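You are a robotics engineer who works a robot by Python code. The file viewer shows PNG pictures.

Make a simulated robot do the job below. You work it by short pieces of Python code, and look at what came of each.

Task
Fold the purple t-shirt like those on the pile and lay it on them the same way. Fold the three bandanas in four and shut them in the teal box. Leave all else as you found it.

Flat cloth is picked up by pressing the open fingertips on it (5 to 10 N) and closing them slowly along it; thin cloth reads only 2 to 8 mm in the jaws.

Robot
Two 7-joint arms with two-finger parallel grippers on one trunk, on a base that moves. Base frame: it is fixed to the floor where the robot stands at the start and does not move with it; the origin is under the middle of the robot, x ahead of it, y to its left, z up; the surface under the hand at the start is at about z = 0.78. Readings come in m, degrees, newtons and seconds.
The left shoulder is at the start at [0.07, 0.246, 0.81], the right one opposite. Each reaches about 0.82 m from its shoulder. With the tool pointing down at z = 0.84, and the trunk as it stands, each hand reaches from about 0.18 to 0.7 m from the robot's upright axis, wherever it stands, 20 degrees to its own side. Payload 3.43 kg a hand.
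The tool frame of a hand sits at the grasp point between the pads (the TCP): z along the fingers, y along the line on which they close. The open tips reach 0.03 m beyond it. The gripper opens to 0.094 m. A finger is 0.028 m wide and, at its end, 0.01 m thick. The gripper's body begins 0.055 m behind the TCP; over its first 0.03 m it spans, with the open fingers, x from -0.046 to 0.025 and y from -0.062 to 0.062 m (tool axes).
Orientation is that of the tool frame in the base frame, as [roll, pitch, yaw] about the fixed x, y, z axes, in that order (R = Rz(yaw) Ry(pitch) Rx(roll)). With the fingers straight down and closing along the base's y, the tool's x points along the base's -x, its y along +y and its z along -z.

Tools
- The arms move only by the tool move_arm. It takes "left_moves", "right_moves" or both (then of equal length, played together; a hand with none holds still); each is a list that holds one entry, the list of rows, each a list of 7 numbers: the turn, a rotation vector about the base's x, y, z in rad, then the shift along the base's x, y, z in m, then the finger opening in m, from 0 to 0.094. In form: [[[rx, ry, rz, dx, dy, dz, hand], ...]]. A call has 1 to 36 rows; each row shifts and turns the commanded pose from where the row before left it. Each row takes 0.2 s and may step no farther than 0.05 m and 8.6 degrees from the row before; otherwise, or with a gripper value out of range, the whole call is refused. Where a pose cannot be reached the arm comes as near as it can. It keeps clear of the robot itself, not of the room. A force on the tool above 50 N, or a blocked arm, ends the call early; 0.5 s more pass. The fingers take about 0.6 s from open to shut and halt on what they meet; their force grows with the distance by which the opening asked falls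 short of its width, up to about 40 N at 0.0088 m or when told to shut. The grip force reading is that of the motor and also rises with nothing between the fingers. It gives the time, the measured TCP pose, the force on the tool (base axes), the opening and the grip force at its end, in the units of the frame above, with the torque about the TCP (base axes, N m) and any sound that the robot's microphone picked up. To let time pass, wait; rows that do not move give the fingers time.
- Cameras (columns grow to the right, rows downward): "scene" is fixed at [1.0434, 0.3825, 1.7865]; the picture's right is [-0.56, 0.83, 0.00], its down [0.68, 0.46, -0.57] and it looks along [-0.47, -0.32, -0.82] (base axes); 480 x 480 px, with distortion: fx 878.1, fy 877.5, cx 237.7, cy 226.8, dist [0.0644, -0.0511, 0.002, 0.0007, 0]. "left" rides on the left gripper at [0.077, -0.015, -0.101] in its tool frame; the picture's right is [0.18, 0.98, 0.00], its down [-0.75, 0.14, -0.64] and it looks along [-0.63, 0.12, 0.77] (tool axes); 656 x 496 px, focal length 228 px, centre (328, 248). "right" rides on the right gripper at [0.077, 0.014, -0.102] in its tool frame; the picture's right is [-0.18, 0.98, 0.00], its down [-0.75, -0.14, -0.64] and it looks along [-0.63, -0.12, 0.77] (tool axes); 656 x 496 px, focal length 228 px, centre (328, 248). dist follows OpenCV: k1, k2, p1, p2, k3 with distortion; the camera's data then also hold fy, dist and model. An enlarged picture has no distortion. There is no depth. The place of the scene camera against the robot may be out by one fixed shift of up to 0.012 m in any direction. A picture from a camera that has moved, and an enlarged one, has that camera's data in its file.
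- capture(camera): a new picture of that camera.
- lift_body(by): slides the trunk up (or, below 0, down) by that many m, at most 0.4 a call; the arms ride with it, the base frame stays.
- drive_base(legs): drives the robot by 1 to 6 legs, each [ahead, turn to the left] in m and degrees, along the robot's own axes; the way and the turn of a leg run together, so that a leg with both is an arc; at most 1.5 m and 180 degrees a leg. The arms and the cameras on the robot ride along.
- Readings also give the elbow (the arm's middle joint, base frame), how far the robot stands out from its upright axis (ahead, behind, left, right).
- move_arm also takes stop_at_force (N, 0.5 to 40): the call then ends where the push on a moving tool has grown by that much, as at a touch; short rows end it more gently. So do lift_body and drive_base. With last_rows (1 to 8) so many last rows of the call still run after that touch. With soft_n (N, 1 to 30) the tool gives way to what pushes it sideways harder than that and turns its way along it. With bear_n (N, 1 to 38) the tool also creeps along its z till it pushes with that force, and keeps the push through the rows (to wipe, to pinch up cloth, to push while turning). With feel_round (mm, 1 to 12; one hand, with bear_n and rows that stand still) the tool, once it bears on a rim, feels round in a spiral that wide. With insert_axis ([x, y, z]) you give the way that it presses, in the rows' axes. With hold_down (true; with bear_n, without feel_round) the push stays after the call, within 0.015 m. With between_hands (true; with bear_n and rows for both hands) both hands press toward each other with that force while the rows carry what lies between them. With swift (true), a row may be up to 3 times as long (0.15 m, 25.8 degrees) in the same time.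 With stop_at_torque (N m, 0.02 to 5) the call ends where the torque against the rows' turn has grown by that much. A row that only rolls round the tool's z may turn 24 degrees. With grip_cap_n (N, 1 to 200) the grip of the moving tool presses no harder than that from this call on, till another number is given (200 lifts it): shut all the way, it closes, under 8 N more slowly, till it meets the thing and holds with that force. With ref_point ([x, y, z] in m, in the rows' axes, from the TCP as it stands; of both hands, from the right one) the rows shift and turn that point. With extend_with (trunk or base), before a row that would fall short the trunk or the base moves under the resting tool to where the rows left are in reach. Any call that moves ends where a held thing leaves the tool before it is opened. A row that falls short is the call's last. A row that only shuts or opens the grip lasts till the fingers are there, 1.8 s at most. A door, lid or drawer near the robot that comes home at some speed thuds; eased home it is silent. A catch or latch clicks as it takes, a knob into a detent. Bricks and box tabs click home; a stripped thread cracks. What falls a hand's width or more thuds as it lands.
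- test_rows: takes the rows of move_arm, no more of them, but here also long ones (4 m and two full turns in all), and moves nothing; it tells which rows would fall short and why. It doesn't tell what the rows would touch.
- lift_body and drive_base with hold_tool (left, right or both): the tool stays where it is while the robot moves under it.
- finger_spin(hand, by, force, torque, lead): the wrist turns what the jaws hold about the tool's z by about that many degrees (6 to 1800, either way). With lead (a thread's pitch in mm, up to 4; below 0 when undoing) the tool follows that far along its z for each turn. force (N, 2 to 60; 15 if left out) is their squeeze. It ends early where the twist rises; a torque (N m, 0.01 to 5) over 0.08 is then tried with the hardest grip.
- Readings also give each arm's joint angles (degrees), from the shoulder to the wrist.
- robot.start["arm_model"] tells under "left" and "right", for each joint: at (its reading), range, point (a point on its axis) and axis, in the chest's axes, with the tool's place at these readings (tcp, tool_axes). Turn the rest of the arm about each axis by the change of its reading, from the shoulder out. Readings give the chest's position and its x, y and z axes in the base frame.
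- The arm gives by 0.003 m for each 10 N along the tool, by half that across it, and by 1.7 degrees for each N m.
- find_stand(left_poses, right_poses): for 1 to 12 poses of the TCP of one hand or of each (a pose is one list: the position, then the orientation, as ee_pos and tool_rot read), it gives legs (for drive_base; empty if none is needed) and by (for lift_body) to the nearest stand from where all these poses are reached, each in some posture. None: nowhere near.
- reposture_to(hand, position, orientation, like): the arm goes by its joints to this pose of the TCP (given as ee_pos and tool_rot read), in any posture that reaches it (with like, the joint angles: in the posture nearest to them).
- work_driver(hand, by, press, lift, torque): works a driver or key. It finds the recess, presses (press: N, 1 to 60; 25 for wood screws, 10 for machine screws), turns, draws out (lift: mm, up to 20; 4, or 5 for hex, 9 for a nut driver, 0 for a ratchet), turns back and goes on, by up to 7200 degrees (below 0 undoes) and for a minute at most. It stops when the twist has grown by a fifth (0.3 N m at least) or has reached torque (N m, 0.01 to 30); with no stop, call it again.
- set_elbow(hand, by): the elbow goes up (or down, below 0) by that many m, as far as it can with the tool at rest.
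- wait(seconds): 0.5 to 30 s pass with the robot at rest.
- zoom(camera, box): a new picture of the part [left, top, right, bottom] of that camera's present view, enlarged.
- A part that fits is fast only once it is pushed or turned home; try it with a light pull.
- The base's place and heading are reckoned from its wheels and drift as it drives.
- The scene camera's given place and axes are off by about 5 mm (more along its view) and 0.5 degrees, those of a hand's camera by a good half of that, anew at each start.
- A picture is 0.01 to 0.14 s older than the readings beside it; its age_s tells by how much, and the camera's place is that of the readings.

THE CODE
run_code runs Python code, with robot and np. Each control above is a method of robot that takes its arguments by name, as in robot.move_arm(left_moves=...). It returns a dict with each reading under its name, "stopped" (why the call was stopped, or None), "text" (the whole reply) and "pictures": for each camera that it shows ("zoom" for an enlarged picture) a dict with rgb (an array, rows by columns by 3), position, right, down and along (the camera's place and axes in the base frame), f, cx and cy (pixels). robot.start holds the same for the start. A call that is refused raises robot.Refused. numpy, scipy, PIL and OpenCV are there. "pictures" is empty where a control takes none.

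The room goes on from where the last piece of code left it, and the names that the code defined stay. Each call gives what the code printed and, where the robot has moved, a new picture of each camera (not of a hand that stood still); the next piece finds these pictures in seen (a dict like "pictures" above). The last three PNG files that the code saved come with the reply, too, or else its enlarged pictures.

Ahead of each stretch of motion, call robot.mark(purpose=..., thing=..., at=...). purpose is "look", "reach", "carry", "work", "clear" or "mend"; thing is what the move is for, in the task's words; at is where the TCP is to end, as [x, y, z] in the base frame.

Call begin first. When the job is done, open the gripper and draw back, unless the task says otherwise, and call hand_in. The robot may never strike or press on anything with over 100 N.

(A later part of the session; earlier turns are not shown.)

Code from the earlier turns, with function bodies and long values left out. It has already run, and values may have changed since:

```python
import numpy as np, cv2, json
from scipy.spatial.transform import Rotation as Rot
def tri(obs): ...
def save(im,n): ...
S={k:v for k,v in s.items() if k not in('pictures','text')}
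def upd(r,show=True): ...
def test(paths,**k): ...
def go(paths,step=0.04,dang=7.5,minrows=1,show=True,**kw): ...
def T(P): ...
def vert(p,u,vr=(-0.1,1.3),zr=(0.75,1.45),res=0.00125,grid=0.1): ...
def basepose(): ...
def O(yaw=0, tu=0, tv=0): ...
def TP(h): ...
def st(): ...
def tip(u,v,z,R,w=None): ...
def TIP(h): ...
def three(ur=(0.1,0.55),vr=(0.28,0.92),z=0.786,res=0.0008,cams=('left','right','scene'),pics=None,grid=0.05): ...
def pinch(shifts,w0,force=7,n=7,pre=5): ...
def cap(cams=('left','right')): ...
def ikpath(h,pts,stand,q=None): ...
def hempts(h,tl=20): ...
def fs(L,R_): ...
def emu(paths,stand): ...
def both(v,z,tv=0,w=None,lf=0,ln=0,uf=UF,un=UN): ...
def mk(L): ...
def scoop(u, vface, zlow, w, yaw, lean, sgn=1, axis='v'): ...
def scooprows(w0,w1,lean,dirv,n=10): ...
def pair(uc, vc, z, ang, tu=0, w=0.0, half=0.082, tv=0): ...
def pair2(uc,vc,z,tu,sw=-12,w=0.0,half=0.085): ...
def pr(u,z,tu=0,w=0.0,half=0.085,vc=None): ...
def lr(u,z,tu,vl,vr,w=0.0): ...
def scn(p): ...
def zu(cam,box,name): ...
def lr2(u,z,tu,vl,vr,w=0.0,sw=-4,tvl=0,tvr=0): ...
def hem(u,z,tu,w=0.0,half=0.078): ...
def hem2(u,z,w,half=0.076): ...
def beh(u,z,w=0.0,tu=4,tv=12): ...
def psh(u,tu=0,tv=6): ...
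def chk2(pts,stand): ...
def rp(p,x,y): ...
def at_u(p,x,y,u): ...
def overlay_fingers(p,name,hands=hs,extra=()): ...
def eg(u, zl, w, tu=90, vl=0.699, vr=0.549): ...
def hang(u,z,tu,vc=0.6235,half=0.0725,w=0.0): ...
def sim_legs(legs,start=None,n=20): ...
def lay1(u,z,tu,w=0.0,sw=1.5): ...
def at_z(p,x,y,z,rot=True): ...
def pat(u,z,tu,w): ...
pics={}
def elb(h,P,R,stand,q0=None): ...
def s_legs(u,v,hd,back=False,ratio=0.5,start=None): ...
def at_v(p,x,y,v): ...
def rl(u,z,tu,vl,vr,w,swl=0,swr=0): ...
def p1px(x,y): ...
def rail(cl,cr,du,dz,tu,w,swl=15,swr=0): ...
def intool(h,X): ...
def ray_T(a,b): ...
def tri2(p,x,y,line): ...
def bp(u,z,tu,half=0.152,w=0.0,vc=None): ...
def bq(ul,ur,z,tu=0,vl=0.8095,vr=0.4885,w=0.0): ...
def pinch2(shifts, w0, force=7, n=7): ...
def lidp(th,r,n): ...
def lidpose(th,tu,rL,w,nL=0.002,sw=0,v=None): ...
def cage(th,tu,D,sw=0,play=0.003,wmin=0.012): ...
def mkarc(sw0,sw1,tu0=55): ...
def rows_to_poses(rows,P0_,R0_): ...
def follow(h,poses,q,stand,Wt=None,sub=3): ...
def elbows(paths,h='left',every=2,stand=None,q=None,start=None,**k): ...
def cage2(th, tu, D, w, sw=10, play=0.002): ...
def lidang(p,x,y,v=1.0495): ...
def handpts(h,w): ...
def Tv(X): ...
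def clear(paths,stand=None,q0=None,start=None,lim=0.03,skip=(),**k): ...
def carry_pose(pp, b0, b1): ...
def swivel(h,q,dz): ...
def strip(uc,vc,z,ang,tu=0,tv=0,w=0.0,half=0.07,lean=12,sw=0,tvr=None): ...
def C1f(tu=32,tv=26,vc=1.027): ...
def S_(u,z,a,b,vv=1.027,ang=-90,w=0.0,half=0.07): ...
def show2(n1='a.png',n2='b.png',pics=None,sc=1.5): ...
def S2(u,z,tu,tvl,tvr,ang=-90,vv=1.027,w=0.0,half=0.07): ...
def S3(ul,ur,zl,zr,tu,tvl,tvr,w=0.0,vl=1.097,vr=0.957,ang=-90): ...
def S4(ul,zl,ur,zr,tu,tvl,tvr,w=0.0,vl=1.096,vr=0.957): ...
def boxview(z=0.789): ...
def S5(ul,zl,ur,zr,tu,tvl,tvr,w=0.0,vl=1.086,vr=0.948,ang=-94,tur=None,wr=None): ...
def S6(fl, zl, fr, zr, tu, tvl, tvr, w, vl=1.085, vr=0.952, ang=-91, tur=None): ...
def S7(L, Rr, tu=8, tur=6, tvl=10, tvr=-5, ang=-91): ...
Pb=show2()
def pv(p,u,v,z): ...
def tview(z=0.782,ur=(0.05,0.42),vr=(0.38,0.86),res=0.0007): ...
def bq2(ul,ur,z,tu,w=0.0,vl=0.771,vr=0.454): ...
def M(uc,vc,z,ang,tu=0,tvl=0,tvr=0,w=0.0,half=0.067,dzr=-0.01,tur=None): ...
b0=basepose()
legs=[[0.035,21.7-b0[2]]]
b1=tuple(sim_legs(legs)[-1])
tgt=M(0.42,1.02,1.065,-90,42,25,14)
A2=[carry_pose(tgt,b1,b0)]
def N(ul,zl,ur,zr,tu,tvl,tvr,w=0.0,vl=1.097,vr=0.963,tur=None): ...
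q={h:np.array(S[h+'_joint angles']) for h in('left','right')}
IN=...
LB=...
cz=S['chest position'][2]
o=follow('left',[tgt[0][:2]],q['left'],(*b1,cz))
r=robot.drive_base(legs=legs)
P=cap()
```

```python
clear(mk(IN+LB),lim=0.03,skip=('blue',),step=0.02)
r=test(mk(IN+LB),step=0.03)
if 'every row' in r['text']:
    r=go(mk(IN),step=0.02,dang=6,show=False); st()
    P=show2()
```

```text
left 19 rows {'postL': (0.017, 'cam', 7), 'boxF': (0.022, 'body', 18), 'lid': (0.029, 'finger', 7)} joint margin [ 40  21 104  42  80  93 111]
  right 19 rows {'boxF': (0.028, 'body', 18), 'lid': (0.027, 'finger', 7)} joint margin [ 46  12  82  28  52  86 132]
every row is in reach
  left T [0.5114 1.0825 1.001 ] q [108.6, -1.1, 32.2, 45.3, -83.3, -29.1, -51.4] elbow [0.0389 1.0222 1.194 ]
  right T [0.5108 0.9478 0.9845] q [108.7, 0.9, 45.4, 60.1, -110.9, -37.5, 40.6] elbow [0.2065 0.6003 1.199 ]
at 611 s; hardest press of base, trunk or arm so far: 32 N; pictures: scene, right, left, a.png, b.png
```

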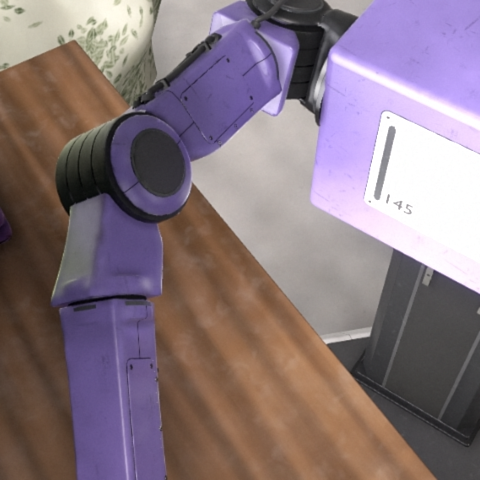

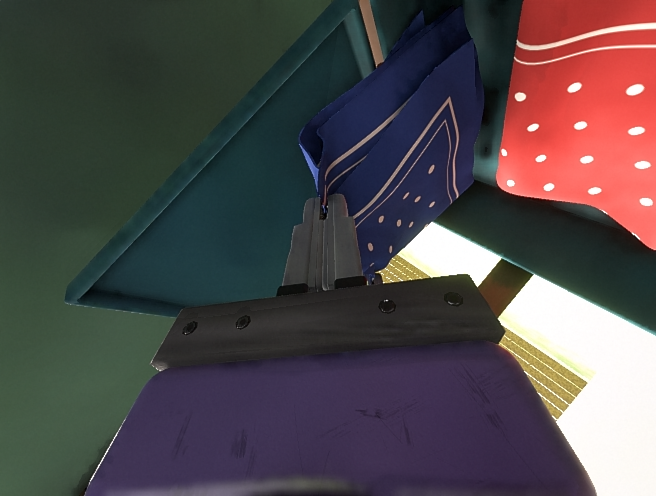

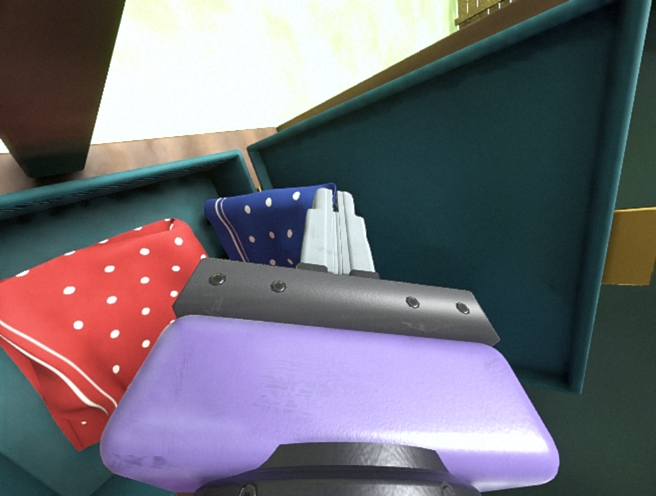

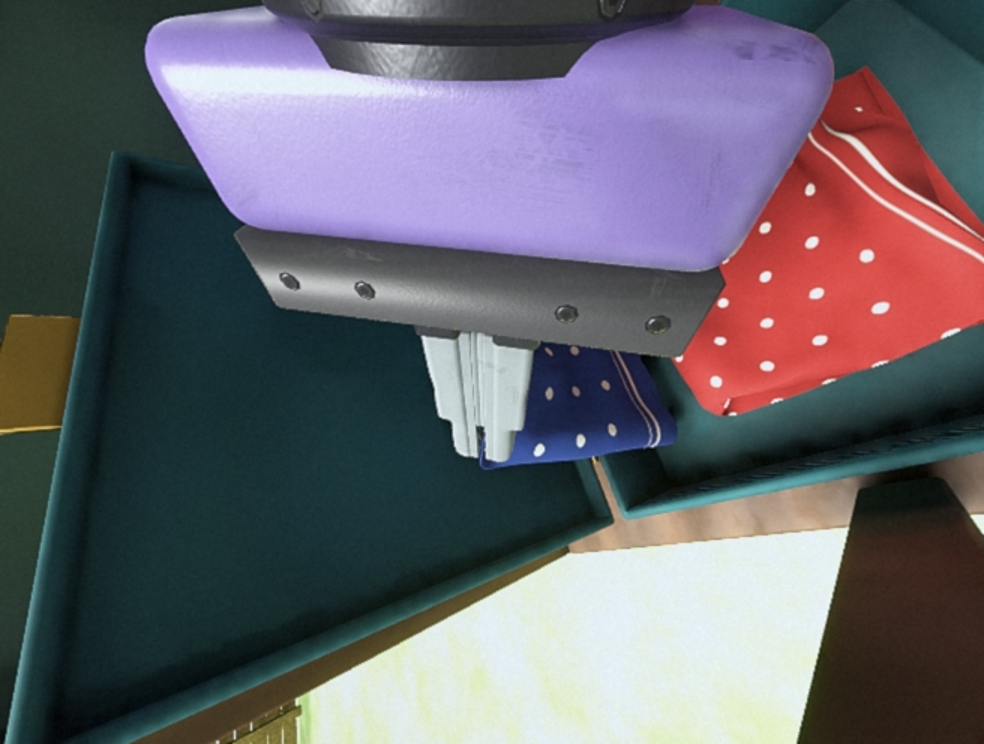

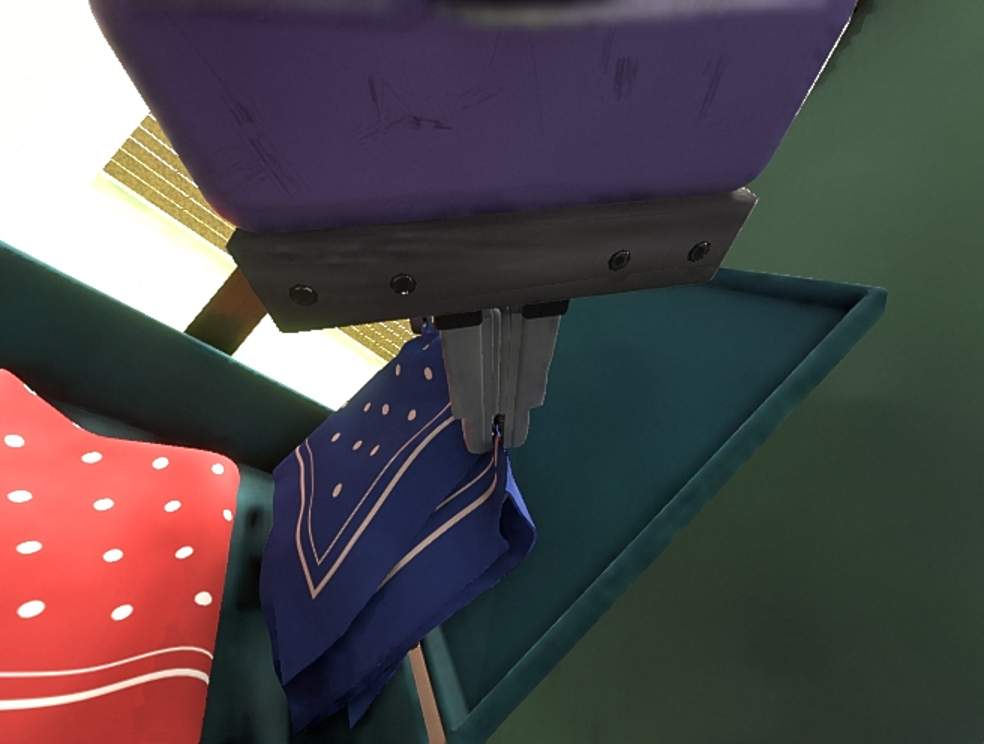

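```python
robot.mark(purpose='carry',thing='blue bandana',at=[float(x) for x in LB[-1][0][0]])
r=go(mk(LB[:-1]),step=0.016,dang=5,show=False); st()
P=boxview(0.805)
```

```text
left T [0.3758 1.0917 0.8732] q [105.3, 8.9, 40.2, 54.7, -45.6, -64.1, -58.4] elbow [0.0243 1.067  1.18  ]
  right T [0.3931 0.9576 0.8672] q [92.6, -6.7, 63.4, 39.6, -52.2, -73.0, -4.2] elbow [0.1944 0.6417 1.125 ]
at 614 s; hardest press of base, trunk or arm so far: 32 N; pictures: scene, right, left, o1.png, o2.png, o3.png
```

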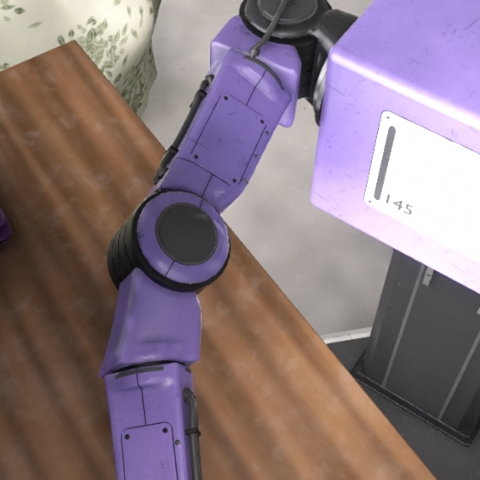

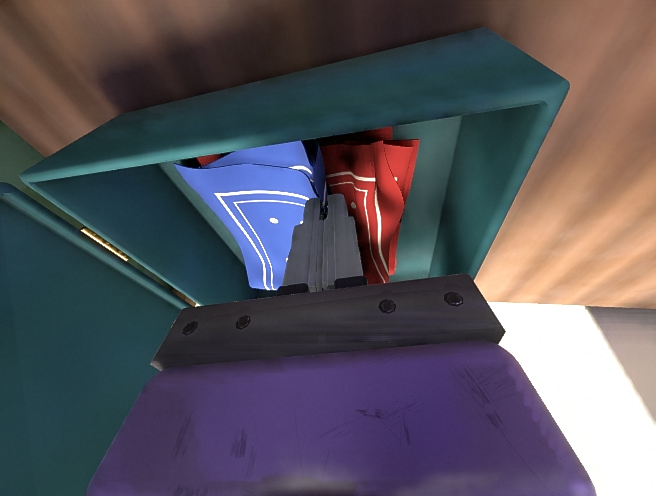

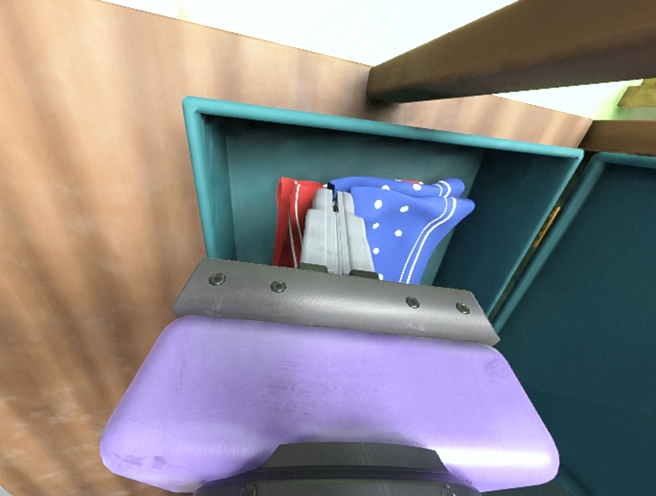

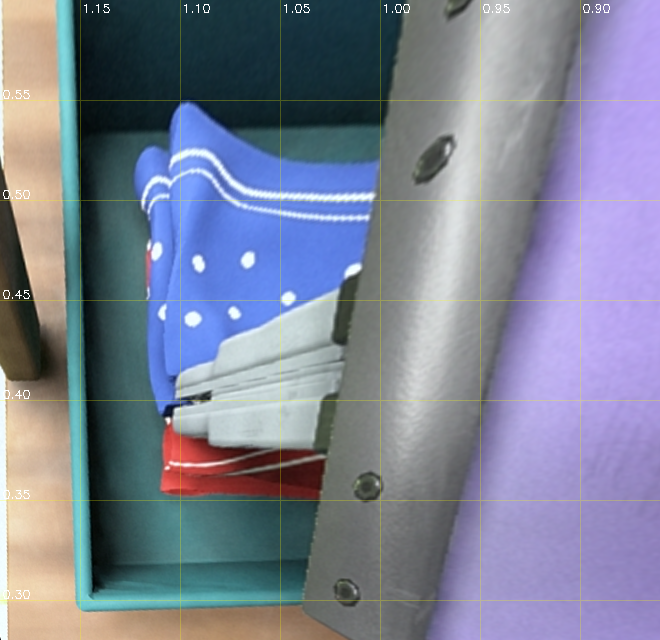

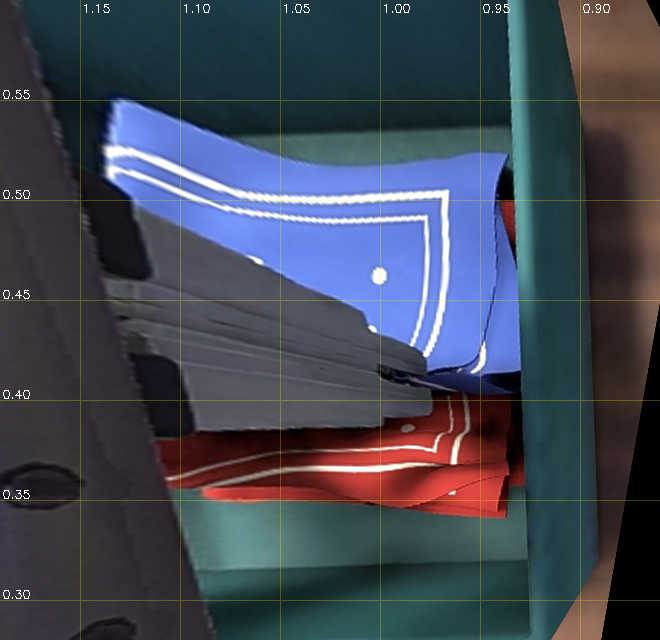

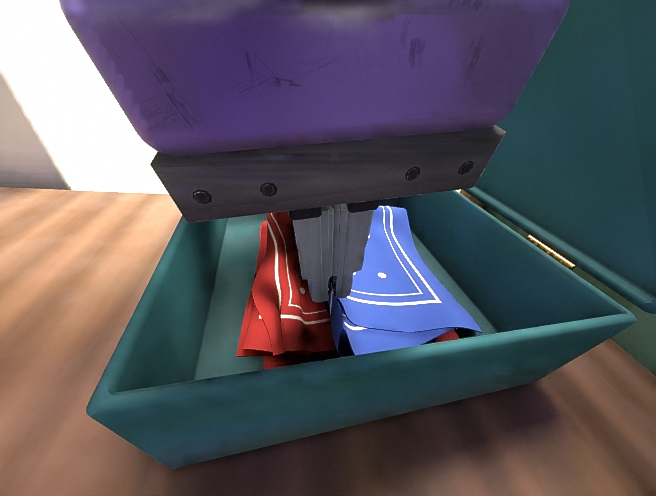

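```python
E1=[N(0.369,0.829,0.385,0.819,7,10,-4,tur=5)]
E2=[N(0.366,0.829,0.38,0.819,6,10,-4,0.016,tur=4)]
E3=[N(0.357,0.829,0.363,0.818,4,10,-4,0.016,tur=2),N(0.352,0.832,0.351,0.819,3,10,-4,0.016,tur=0),N(0.355,0.86,0.353,0.855,8,12,-1,0.02,tur=5),N(0.37,0.91,0.37,0.91,22,19,8,0.045)]
clear(mk(E1+E2+E3),lim=0.03,skip=('blue',),step=0.01)
r=test(mk(E1+E2+E3),step=0.02)
if 'every row' in r['text']:
    r=go(mk(E1),step=0.012,dang=5,show=False)
    robot.mark(purpose='clear',thing='blue bandana',at=[float(x) for x in E3[-1][0][0]])
    r=go(mk(E2),minrows=2,show=False)
    r=go(mk(E3),step=0.014,dang=5,show=False); st()
    P=boxview(0.812)
    z1=zu('right',(200,215,460,411),'o3.png')
```

```text
left 15 rows {'boxF': (0.01, 'finger', 6)} joint margin [ 49  31 105  47 104  89 112]
  right 15 rows {'boxF': (0.008, 'finger', 5)} joint margin [ 60  13  81  29  93  84 154]
every row is in reach
  left T [0.3588 1.0882 0.9363] q [120.7, 12.9, 35.4, 76.2, -60.0, -54.3, -47.0] elbow [-0.0092  1.0784  1.251 ]
  right T [0.3586 0.9529 0.9351] q [109.2, 5.8, 59.2, 75.5, -72.5, -55.7, 18.4] elbow [0.2124 0.58   1.207 ]
at 618 s; hardest press of base, trunk or arm so far: 32 N; pictures: scene, right, left, o1.png, o2.png, o3.png
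```

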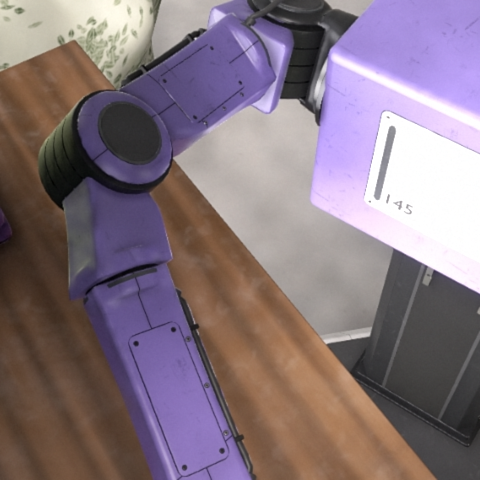

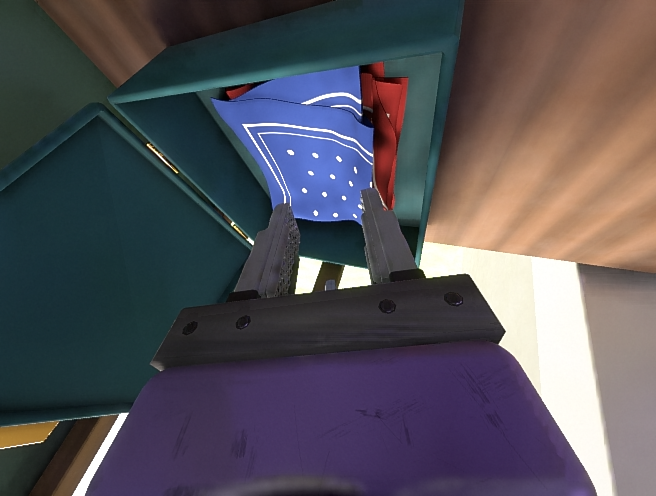

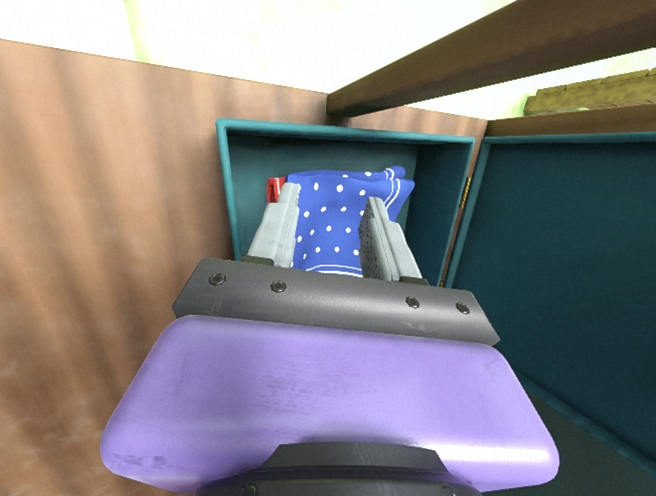

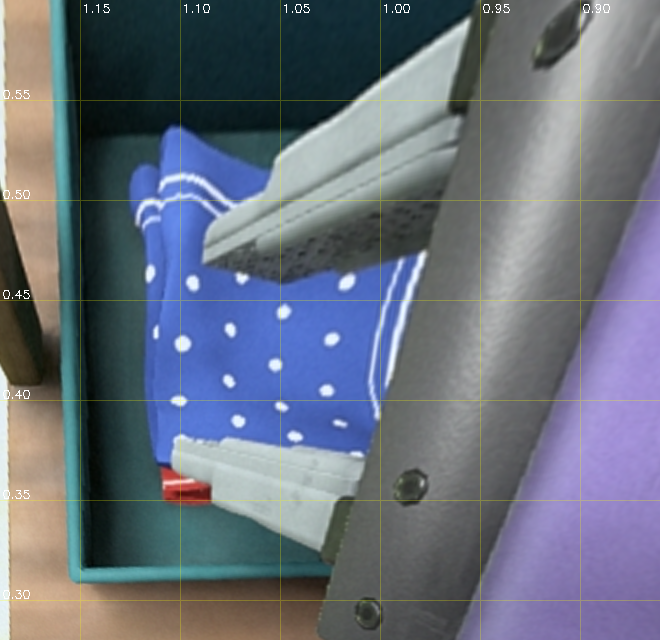

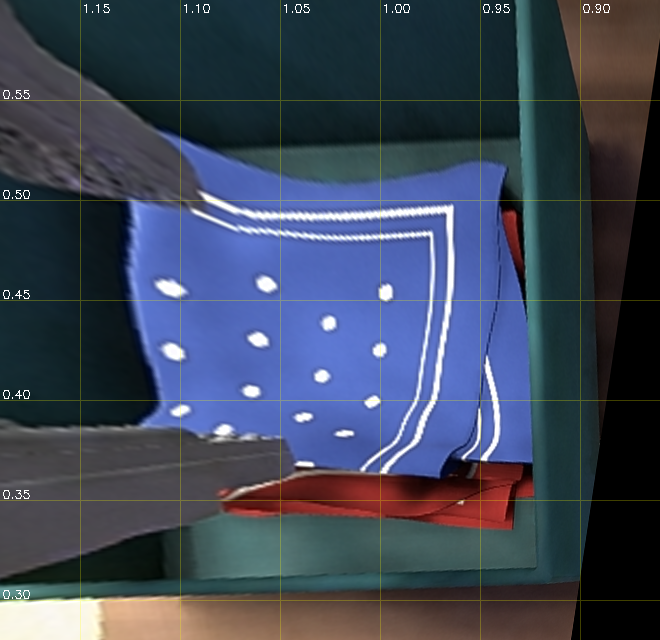

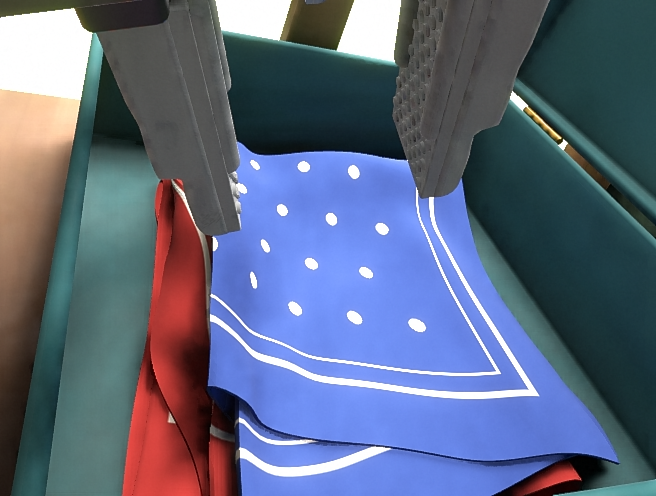

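```python
save(vert(pics['P0.right'],0.425,(-0.05,0.5),(1.1,1.42),0.0007,0.05),'a.png')
save(vert(pics['P1.right'],0.425,(-0.05,0.5),(1.1,1.42),0.0007,0.05),'b.png')
clo=(0.42,0.374,1.198); cro=(0.425,0.085,1.215)
OUT=[S2(0.375,0.96,32,22,12,w=0.06)]
qo=clear(mk(OUT),lim=0.06,step=0.02,skip=('blue',))
b0=basepose(); cz=S['chest position'][2]
for stand in [(-0.22,0.68,-20),(-0.21,0.68,-25),(-0.22,0.60,-20),(-0.22,0.5,-20)]:
  st0=carry_pose(OUT[-1],b0,stand)
  for swl,swr in ((-10,-25),(0,-35)):
    RB=[rl(0.37,1.06,72,0.5*(T(st0[0][0])[1]+clo[1]),0.5*(T(st0[1][0])[1]+cro[1]),0.06,(swl+stand[2]-22)/2,(swr+stand[2]-22)/2),rail(clo,cro,-0.03,-0.085,112,0.06,swl,swr),rail(clo,cro,-0.005,-0.06,128,0.06,swl,swr),rail(clo,cro,0,0.022,138,0.06,swl,swr)]
    print(stand,swl,swr)
    q=clear(mk(RB),stand=(*stand,cz),q0=qo,start={'left':st0[0],'right':st0[1]},lim=0.03,skip=('blue','orange')); print('   ',{h:np.round(v).tolist() for h,v in q.items()})
```

```text
left 3 rows {'pillar': (0.054, 'elbow', 1), 'boxF': (0.048, 'finger', 0)} joint margin [ 41  36 112  58  91 113 127]
  right 3 rows {'boxF': (0.047, 'finger', 0)} joint margin [ 52  30  89  59  80 110 140]
(-0.22, 0.68, -20) -10 -25
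  left 17 rows {} joint margin [ 27  -5 104  31  33  56  91]
  right 17 rows {} joint margin [ 35  33  94  40 -28  81  70]
    {'left': [108.0, -28.0, 23.0, 44.0, -131.0, -105.0, 80.0], 'right': [104.0, 23.0, 36.0, 44.0, -192.0, -82.0, 102.0]}
(-0.22, 0.68, -20) 0 -35
  left 17 rows {} joint margin [ 25 -13 107  24  47  58  99]
  right 17 rows {} joint margin [35 32 94 41 -8 76 76]
    {'left': [99.0, -35.0, 8.0, 26.0, -117.0, -101.0, 68.0], 'right': [106.0, 16.0, 25.0, 43.0, -172.0, -86.0, 96.0]}
(-0.21, 0.68, -25) -10 -25
  left 17 rows {} joint margin [ 26   0 106  30  41  47  84]
  right 17 rows {} joint margin [ 38  32  94  33 -30  85  69]
    {'left': [116.0, -23.0, 22.0, 58.0, -123.0, -115.0, 87.0], 'right': [100.0, 14.0, 38.0, 35.0, -194.0, -78.0, 103.0]}
(-0.21, 0.68, -25) 0 -35
  left 17 rows {} joint margin [ 25 -10 109  32  49  50  90]
  right 17 rows {} joint margin [38 31 94 32 -9 79 77]
    {'left': [112.0, -32.0, 9.0, 48.0, -106.0, -112.0, 80.0], 'right': [101.0, 8.0, 26.0, 34.0, -173.0, -81.0, 95.0]}
(-0.22, 0.6, -20) -10 -25
  left 17 rows {} joint margin [ 26  10 105  25  32  40  79]
  right 17 rows {} joint margin [ 34  32  94  39 -13  69  74]
    {'left': [120.0, -13.0, 32.0, 73.0, -132.0, -122.0, 92.0], 'right': [112.0, 19.0, 31.0, 61.0, -177.0, -94.0, 98.0]}
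(-0.22, 0.6, -20) 0 -35
  left 17 rows {} joint margin [ 24  -3 108  27  44  41  78]
  right 17 rows {} joint margin [34 31 94 42  7 64 77]
    {'left': [122.0, -26.0, 18.0, 66.0, -109.0, -121.0, 91.0], 'right': [114.0, 10.0, 21.0, 59.0, -157.0, -99.0, 95.0]}
(-0.22, 0.5, -20) -10 -25
  left 17 rows {} joint margin [ 24  33 104  16  21  28  77]
  right 17 rows {} joint margin [33 28 94 39  6 57 73]
    {'left': [122.0, 10.0, 38.0, 95.0, -143.0, -133.0, 94.0], 'right': [119.0, 7.0, 25.0, 72.0, -158.0, -106.0, 98.0]}
(-0.22, 0.5, -20) 0 -35
  left 17 rows {} joint margin [ 22  16 110  18  38  22  63]
  right 17 rows {} joint margin [33 20 94 43 26 53 74]
    {'left': [129.0, -7.0, 25.0, 90.0, -112.0, -139.0, 106.0], 'right': [120.0, -3.0, 16.0, 68.0, -138.0, -109.0, 97.0]}
at 618 s; hardest press of base, trunk or arm so far: 32 N; pictures: a.png, b.png
```

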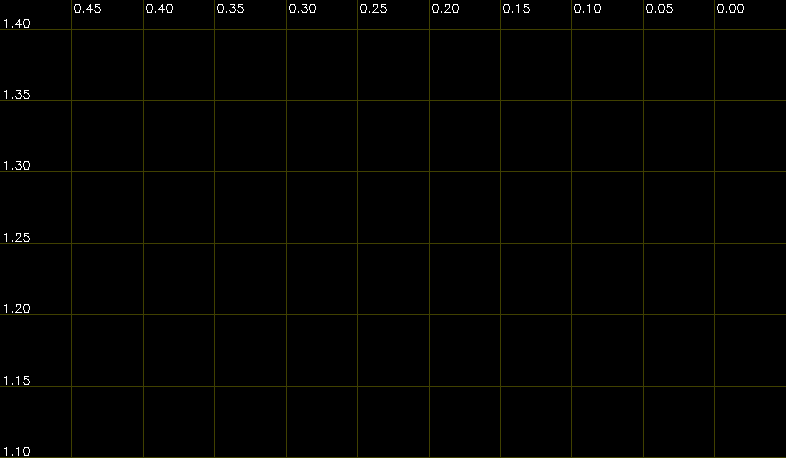

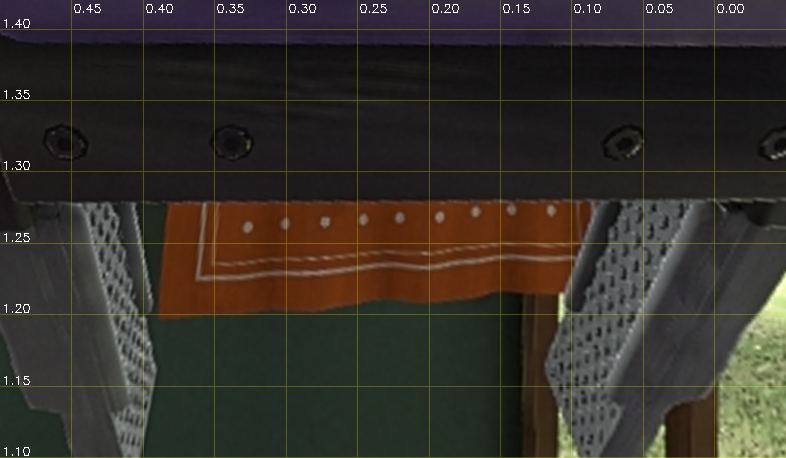

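```python
r=go(mk(OUT),step=0.03,show=False)
clo=(0.42,0.374,1.198); cro=(0.425,0.069,1.215)
def railq(cl,cr,du,dz,tu,w,swl,swr):
    # the fingers skew within the plane of the cloth, so that the jaws stay parallel to its edge
    Rl=O(-90,tu); Rr=O(90,tu)
    n=Rl.apply([0,1,0]); n=n if n[2]>0 else -n
    return tip(cl[0]+du,cl[1],cl[2]+dz,Rot.from_rotvec(n*np.radians(swl))*Rl,w),tip(cr[0]+du,cr[1],cr[2]+dz,Rot.from_rotvec(n*np.radians(swr))*Rr,w)
b0=basepose()
for stand in [(-0.205,0.684,-25),(-0.19,0.68,-30)]:
  st0=carry_pose(OUT[-1],b0,stand)
  for f,swl,swr in ((rail,-15,-30),(rail,-20,-40),(railq,-15,-25)):
    RB=[rl(0.37,1.06,72,0.5*(T(st0[0][0])[1]+clo[1]),0.5*(T(st0[1][0])[1]+cro[1]),0.06,(swl+stand[2]-22)/2,(swr+stand[2]-22)/2),f(clo,cro,-0.03,-0.085,112,0.06,swl,swr),f(clo,cro,-0.005,-0.06,128,0.06,swl,swr),f(clo,cro,0,0.022,138,0.06,swl,swr)]
    print(stand,f.__name__,swl,swr)
    r=test(emu(mk(RB),(*stand,cz)))
    q=clear(mk(RB),stand=(*stand,cz),start={'left':st0[0],'right':st0[1]},lim=0.03,skip=('blue','orange')); print('   ',{h:np.round(v).tolist() for h,v in q.items()})
```

```text
(-0.205, 0.684, -25) rail -15 -30
every row is in reach
  left 17 rows {} joint margin [ 27   5 104  29  31  47  84]
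  right 17 rows {'postR': (0.024, 'finger', 16)} joint margin [ 37  32  94  29 -23  84  71]
    {'left': [116.0, -18.0, 29.0, 62.0, -133.0, -115.0, 87.0], 'right': [99.0, 12.0, 33.0, 31.0, -187.0, -77.0, 101.0]}
(-0.205, 0.684, -25) rail -20 -40
every row is in reach
  left 16 rows {} joint margin [ 28  11 102  28  20  48  84]
  right 16 rows {'postR': (0.022, 'finger', 15)} joint margin [37 29 95 25 -3 80 80]
    {'left': [114.0, -12.0, 35.0, 65.0, -144.0, -114.0, 87.0], 'right': [98.0, 6.0, 21.0, 27.0, -167.0, -79.0, 92.0]}
(-0.205, 0.684, -25) railq -15 -25
every row is in reach
  left 16 rows {} joint margin [ 27   5 104  28  30  50  92]
  right 16 rows {} joint margin [ 37  32  94  41 -29  89  63]
    {'left': [120.0, -18.0, 26.0, 68.0, -134.0, -111.0, 78.0], 'right': [102.0, 19.0, 47.0, 43.0, -192.0, -74.0, 109.0]}
(-0.19, 0.68, -30) rail -15 -30
every row is in reach
  left 17 rows {} joint margin [ 26  10 107  26  38  37  76]
  right 17 rows {'postR': (0.024, 'finger', 16)} joint margin [ 39  27  94  20 -24  86  71]
    {'left': [122.0, -13.0, 27.0, 74.0, -124.0, -125.0, 94.0], 'right': [95.0, 4.0, 33.0, 22.0, -188.0, -73.0, 101.0]}
(-0.19, 0.68, -30) rail -20 -40
every row is in reach
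  left 17 rows {} joint margin [ 27  17 105  25  27  38  78]
  right 17 rows {'postR': (0.022, 'finger', 16)} joint margin [39 21 94 12 -5 82 81]
    {'left': [120.0, -6.0, 34.0, 77.0, -137.0, -124.0, 92.0], 'right': [92.0, -2.0, 21.0, 14.0, -169.0, -71.0, 91.0]}
(-0.19, 0.68, -30) railq -15 -25
every row is in reach
  left 17 rows {} joint margin [ 26   9 107  26  38  41  85]
  right 17 rows {} joint margin [ 39  31  94  37 -30  91  62]
    {'left': [126.0, -14.0, 24.0, 80.0, -126.0, -120.0, 84.0], 'right': [100.0, 12.0, 49.0, 39.0, -194.0, -71.0, 110.0]}
at 620 s; hardest press of base, trunk or arm so far: 32 N; pictures: scene, right, left
```

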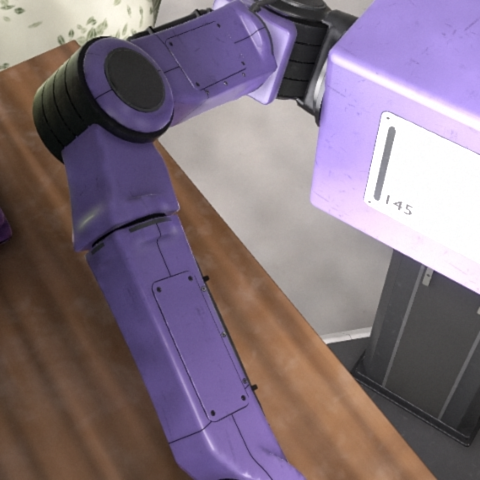

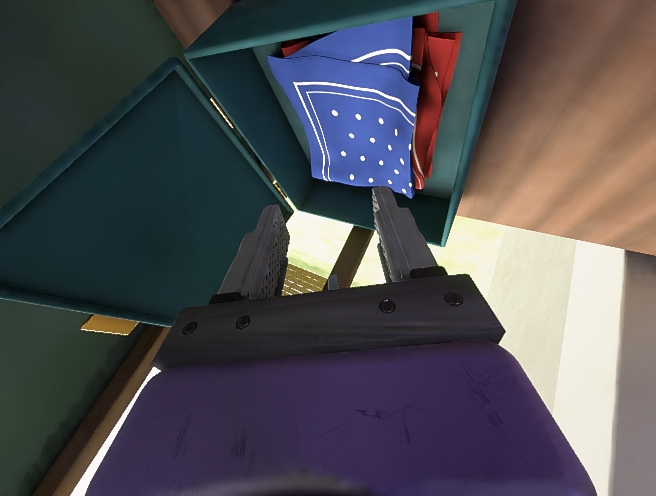

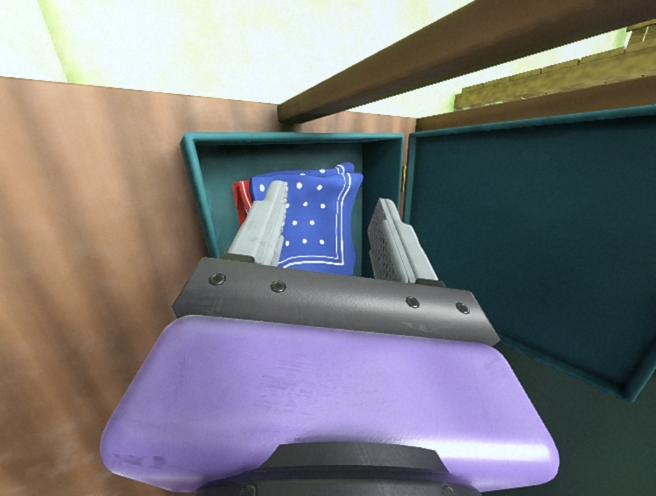

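```python
swl,swr=-17,-35
robot.mark(purpose='reach',thing='orange bandana',at=[float(x) for x in rail(clo,cro,0,0.022,138,0.06,swl,swr)[0][0]])
legs=[[-0.03,-22],[0.025,-25]]; print(sim_legs(legs)[-1])
r=robot.drive_base(legs=legs); upd(r,False); print(r['stopped'],basepose()); st()
vl0,vr0=TP('left')[1],TP('right')[1]
RB=[rl(0.40,1.06,72,0.5*(vl0+clo[1]),0.5*(vr0+cro[1]),0.06,(swl-47)/2,(swr-47)/2),rail(clo,cro,-0.03,-0.085,112,0.06,swl,swr),rail(clo,cro,-0.005,-0.06,128,0.06,swl,swr)]
RC=[rail(clo,cro,0,-0.015,135,0.06,swl,swr),rail(clo,cro,0,0.022,138,0.06,swl,swr)]
q=clear(mk(RB+RC),lim=0.08,skip=('blue','orange')); print({h:np.round(v) for h,v in q.items()})
r=test(mk(RB+RC))
```

```text
[ -0.21006001   0.67314523 -25.03131469]
None (np.float64(-0.2093), np.float64(0.6712), np.float64(-25.831314686431703))
  left T [0.4674 0.5305 0.9837] q [129.5, 15.3, 33.0, 86.2, -73.5, -45.5, -39.4] elbow [0.1959 0.8166 1.286 ]
  right T [0.364  0.4345 0.9834] q [118.7, 7.3, 55.5, 85.0, -83.5, -52.3, 31.9] elbow [-0.0229  0.295   1.25  ]
  left 16 rows {} joint margin [ 29  14 102  32  21  45  85]
  right 16 rows {'postR': (0.023, 'finger', 15)} joint margin [ 41  29  94  26 -11  82  77]
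{'left': array([ 115.,   -9.,   36.,   68., -143., -117.,   86.]), 'right': array([  98.,    6.,   26.,   28., -175.,  -77.,   95.])}
every row is in reach
at 623 s; hardest press of base, trunk or arm so far: 32 N; pictures: scene, right, left
```

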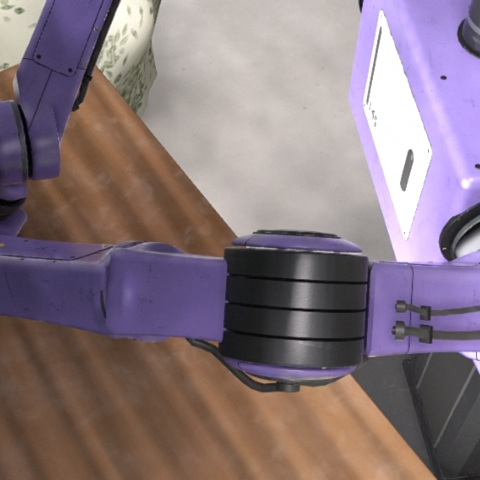

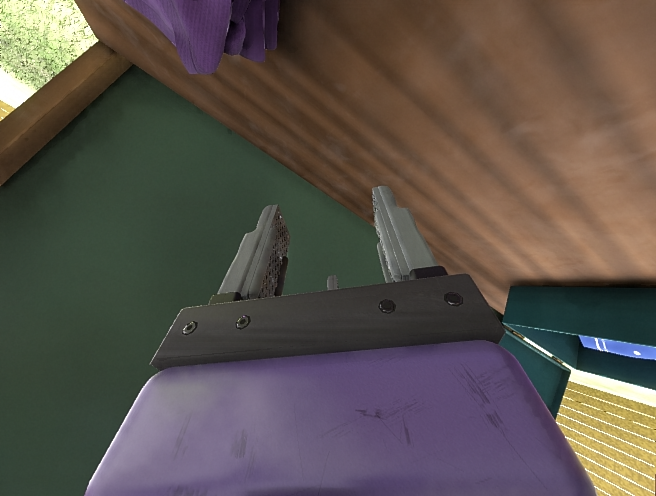

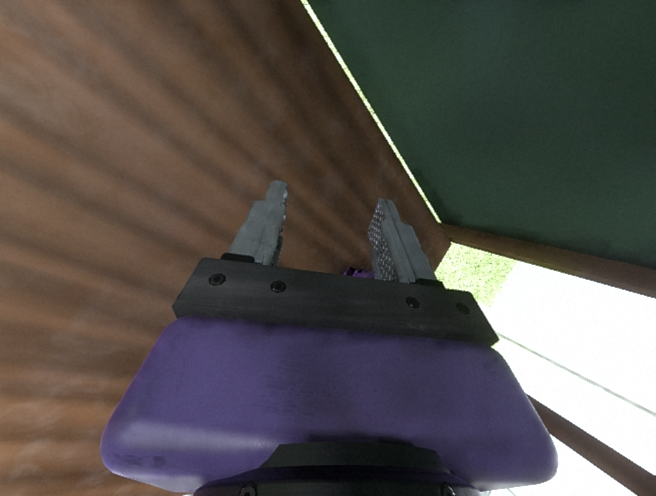

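```python
r=go(mk(RB),step=0.035,dang=7); st()
Po=show2()
```

```text
t 627.6 stopped: None
  left [0.8032, -0.223, 1.1196] [52.0, 0.0, 51.5] F [-6.2, -1.6, 3.0] w 0.0599 g 0.0
  right [0.6999, -0.5041, 1.1359] [-52.0, 0.0, -146.7] F [-3.9, 0.9, -0.9] w 0.0597 g 0.0
  | left joints allow a turn about the tool's z of: [80.0, -100.0]
  | right joints allow a turn about the tool's z of: [70.0, -290.0]
  | hardest press of base, trunk or arm so far: 32 N
  | stops so far: 1
  left T [0.3927 0.3816 1.1196] q [110.0, -9.2, 37.3, 72.0, -138.4, -118.7, 87.0] elbow [0.1781 0.688  1.2   ]
  right T [0.4005 0.0822 1.1359] q [103.8, 5.5, 13.0, 45.9, -159.2, -83.3, 99.7] elbow [-0.0048  0.2764  1.166 ]
at 628 s; hardest press of base, trunk or arm so far: 32 N; pictures: scene, right, left, a.png, b.png
```

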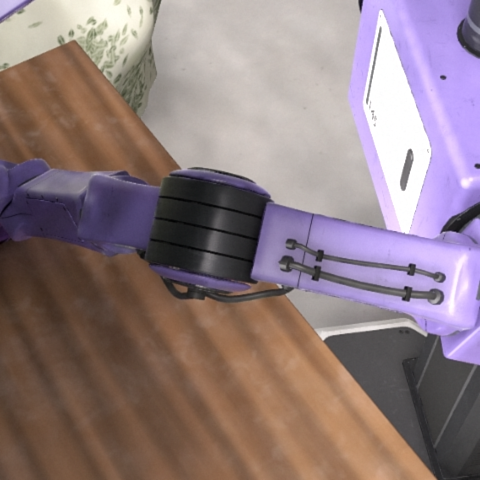

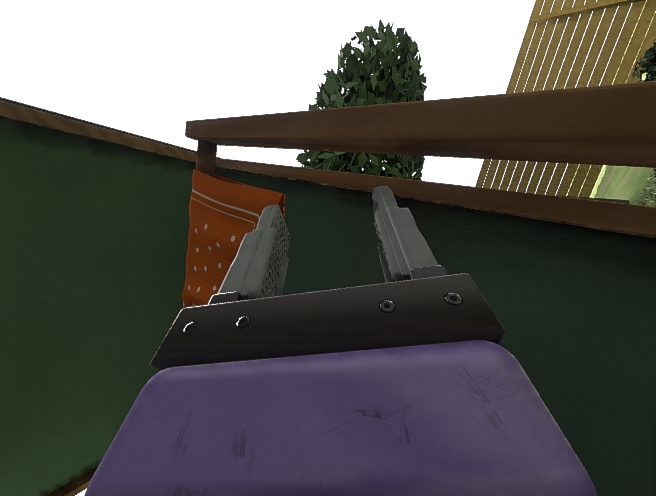

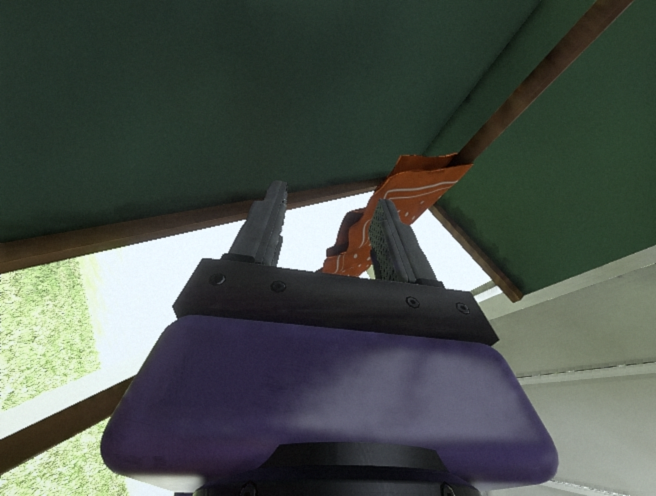

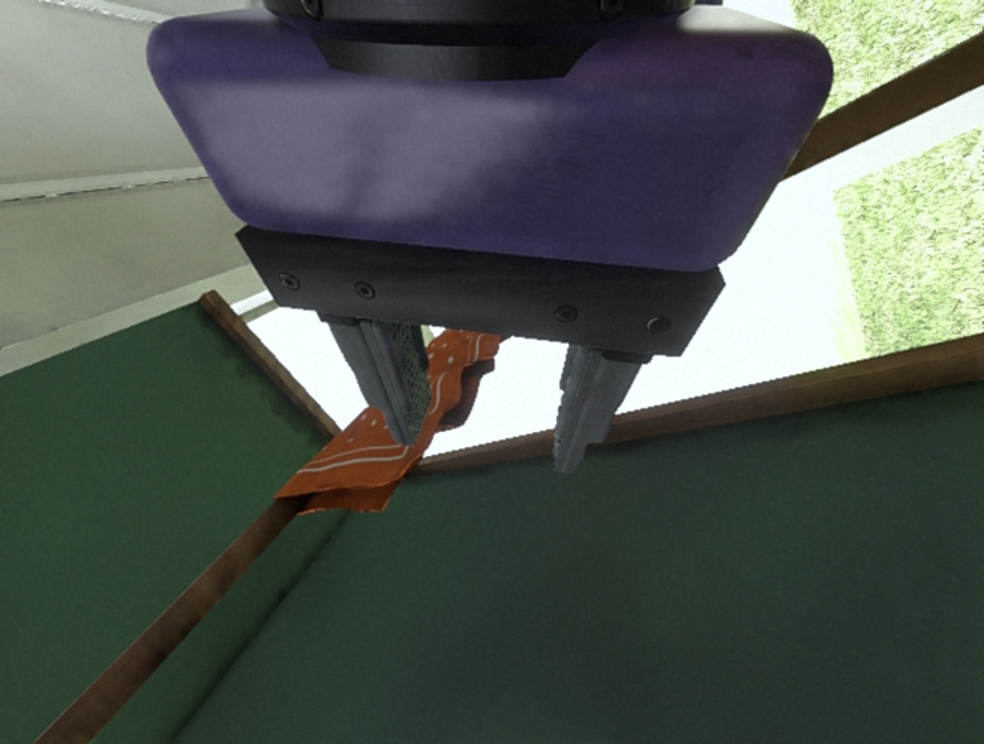

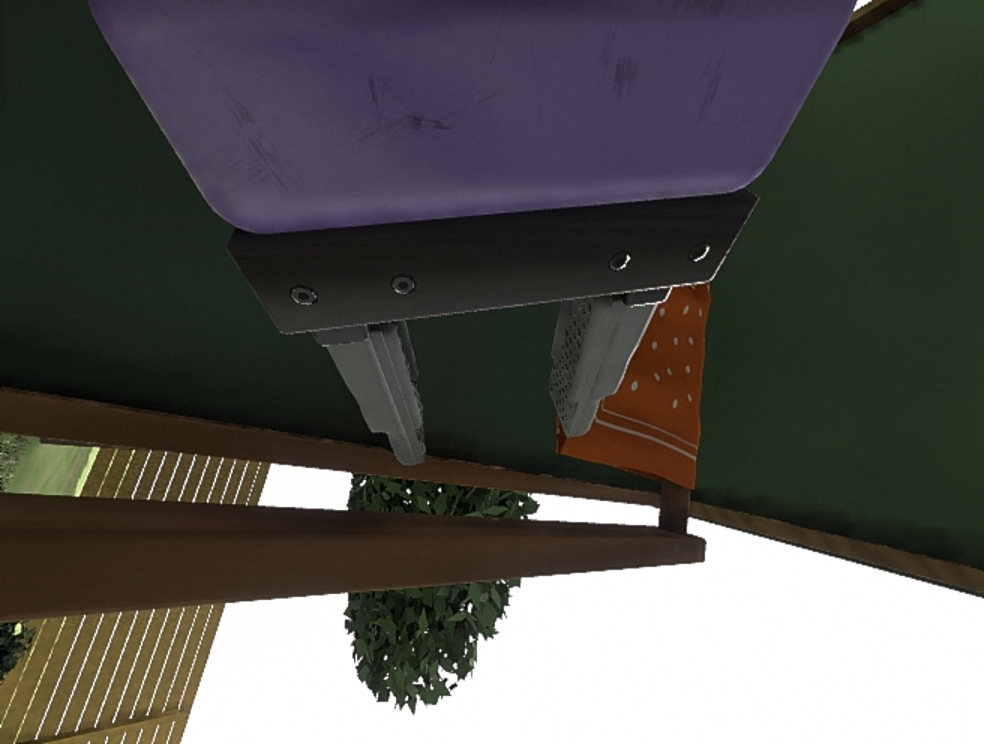

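```python
z1=zu('left',(170,205,350,351),'a.png'); z2=zu('right',(350,240,480,338),'b.png')
for zz,n in((z1,'a.png'),(z2,'b.png')):
    im=zz['rgb'][::-1,::-1].astype(float)/255; save((np.clip(im**0.6,0,1)*255).astype(np.uint8),n)
print(z1['rgb'].shape,z2['rgb'].shape)
```

```text
(496, 656, 3) (496, 656, 3)
at 628 s; hardest press of base, trunk or arm so far: 32 N; pictures: a.png, b.png
```

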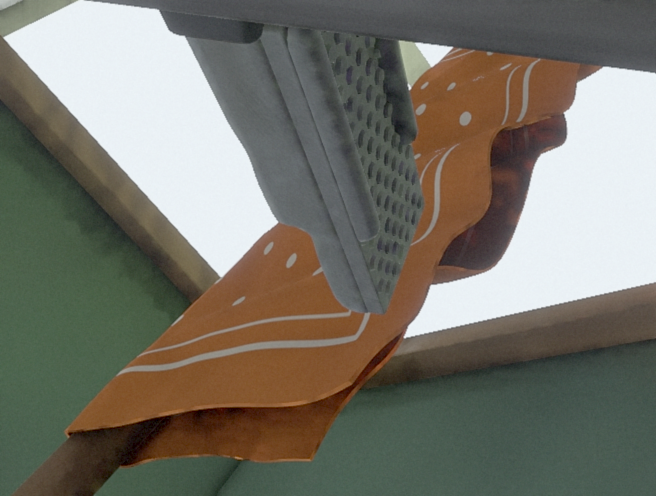

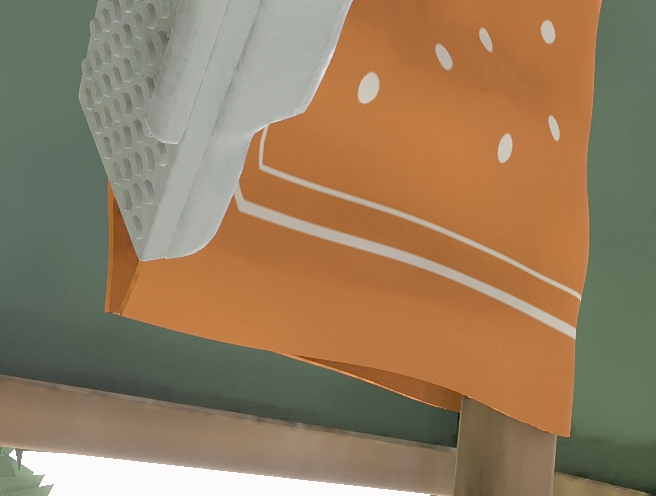

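```python
X,e=tri([rp(z1,353,388),rp(Pb['right'],615/1.5,610/1.5),pv(pics['P1.right'],0.425,0.389,1.196)]); print('front L',T(X),e)
for u in (0.41,0.42,0.43,0.44,0.45,0.46,0.47):
    print(u,'L',np.round(at_u(z1,353,388,u),3),'Lback',np.round(at_u(z1,311,460,u),3),'R',np.round(at_u(z2,121,317,u),3),'Rback',np.round(at_u(z2,106,313,u),3),'Rline',np.round(at_u(z2,240,207,u),3),'dot',np.round(at_u(z2,369,88,u),3))
X,e=tri([rp(z2,369,88),pv(pics['P1.right'],0.425,0.1135,1.2725)]); print('corner dot',T(X),e)
print(T(z1['position']),T(z2['position']))
for nm,(x,y) in dict(postTopA=(705,562),postTopB=(705,538),postLow=(0,615),postLow2=(0,492)).items(): print(nm,[np.round(at_u(Po['right'],x/1.5,y/1.5,u),3).tolist() for u in(0.43,0.47)])
```

```text
front L [0.4217 0.3906 1.1974] [0.0019320226948242808, 0.0035341769339430652, 0.002351924640362399]
0.41 L [0.41  0.406 1.17 ] Lback [0.41  0.421 1.167] R [0.41  0.064 1.191] Rback [0.41  0.064 1.188] Rline [0.41  0.085 1.215] dot [0.41  0.113 1.247]
0.42 L [0.42  0.394 1.19 ] Lback [0.42  0.412 1.187] R [0.42  0.064 1.202] Rback [0.42  0.065 1.199] Rline [0.42  0.087 1.228] dot [0.42  0.117 1.263]
0.43 L [0.43  0.383 1.21 ] Lback [0.43  0.404 1.206] R [0.43  0.065 1.214] Rback [0.43  0.065 1.21 ] Rline [0.43  0.089 1.242] dot [0.43  0.122 1.28 ]
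0.44 L [0.44  0.371 1.229] Lback [0.44  0.395 1.226] R [0.44  0.065 1.225] Rback [0.44  0.065 1.221] Rline [0.44  0.091 1.255] dot [0.44  0.127 1.296]
0.45 L [0.45  0.36  1.249] Lback [0.45  0.386 1.245] R [0.45  0.065 1.237] Rback [0.45  0.065 1.233] Rline [0.45  0.093 1.269] dot [0.45  0.131 1.313]
0.46 L [0.46  0.349 1.269] Lback [0.46  0.377 1.265] R [0.46  0.066 1.248] Rback [0.46  0.066 1.244] Rline [0.46  0.095 1.283] dot [0.46  0.136 1.329]
0.47 L [0.47  0.337 1.289] Lback [0.47  0.368 1.284] R [0.47  0.066 1.26 ] Rback [0.47  0.066 1.255] Rline [0.47  0.098 1.296] dot [0.47  0.141 1.345]
corner dot [0.4235 0.1169 1.2715] [0.0028919046569524528, 0.0028919046569525534]
[0.3481 0.4763 1.0468] [0.2973 0.0606 1.0615]
postTopA [[0.43, 0.001, 1.418], [0.47, -0.017, 1.525]]
postTopB [[0.43, 0.021, 1.415], [0.47, 0.009, 1.522]]
postLow [[0.43, 0.002, 1.035], [0.47, -0.016, 1.027]]
postLow2 [[0.43, 0.028, 1.026], [0.47, 0.019, 1.016]]
at 628 s; hardest press of base, trunk or arm so far: 32 N; pictures: none, as the robot has not moved
```

```python
clo=(0.4215,0.372,1.197); cro=(0.423,0.079,1.206)
RC=[rail(clo,cro,0,-0.015,135,0.06,swl,swr),rail(clo,cro,0,0.021,138,0.056,swl,swr)]
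r=test(mk(RC))
if 'every row' in r['text']:
    r=go(mk(RC),step=0.025,show=True)
    z1=zu('left',(230,220,420,363),'a.png'); z2=zu('right',(260,220,450,363),'b.png')
```

```text
every row is in reach
t 629.5 stopped: None
  left [0.811, -0.2299, 1.1959] [42.0, 0.0, 51.2] F [-6.7, -1.5, 2.7] w 0.0559 g 0.0
  right [0.7086, -0.4981, 1.2058] [-42.2, 0.1, -146.5] F [-3.5, 0.9, -0.6] w 0.0556 g 0.0
  | left joints allow a turn about the tool's z of: [80.0, -90.0]
  | right joints allow a turn about the tool's z of: [70.0, -280.0]
  | hardest press of base, trunk or arm so far: 32 N
  | stops so far: 1
at 629 s; hardest press of base, trunk or arm so far: 32 N; pictures: scene, right, left, a.png, b.png
```

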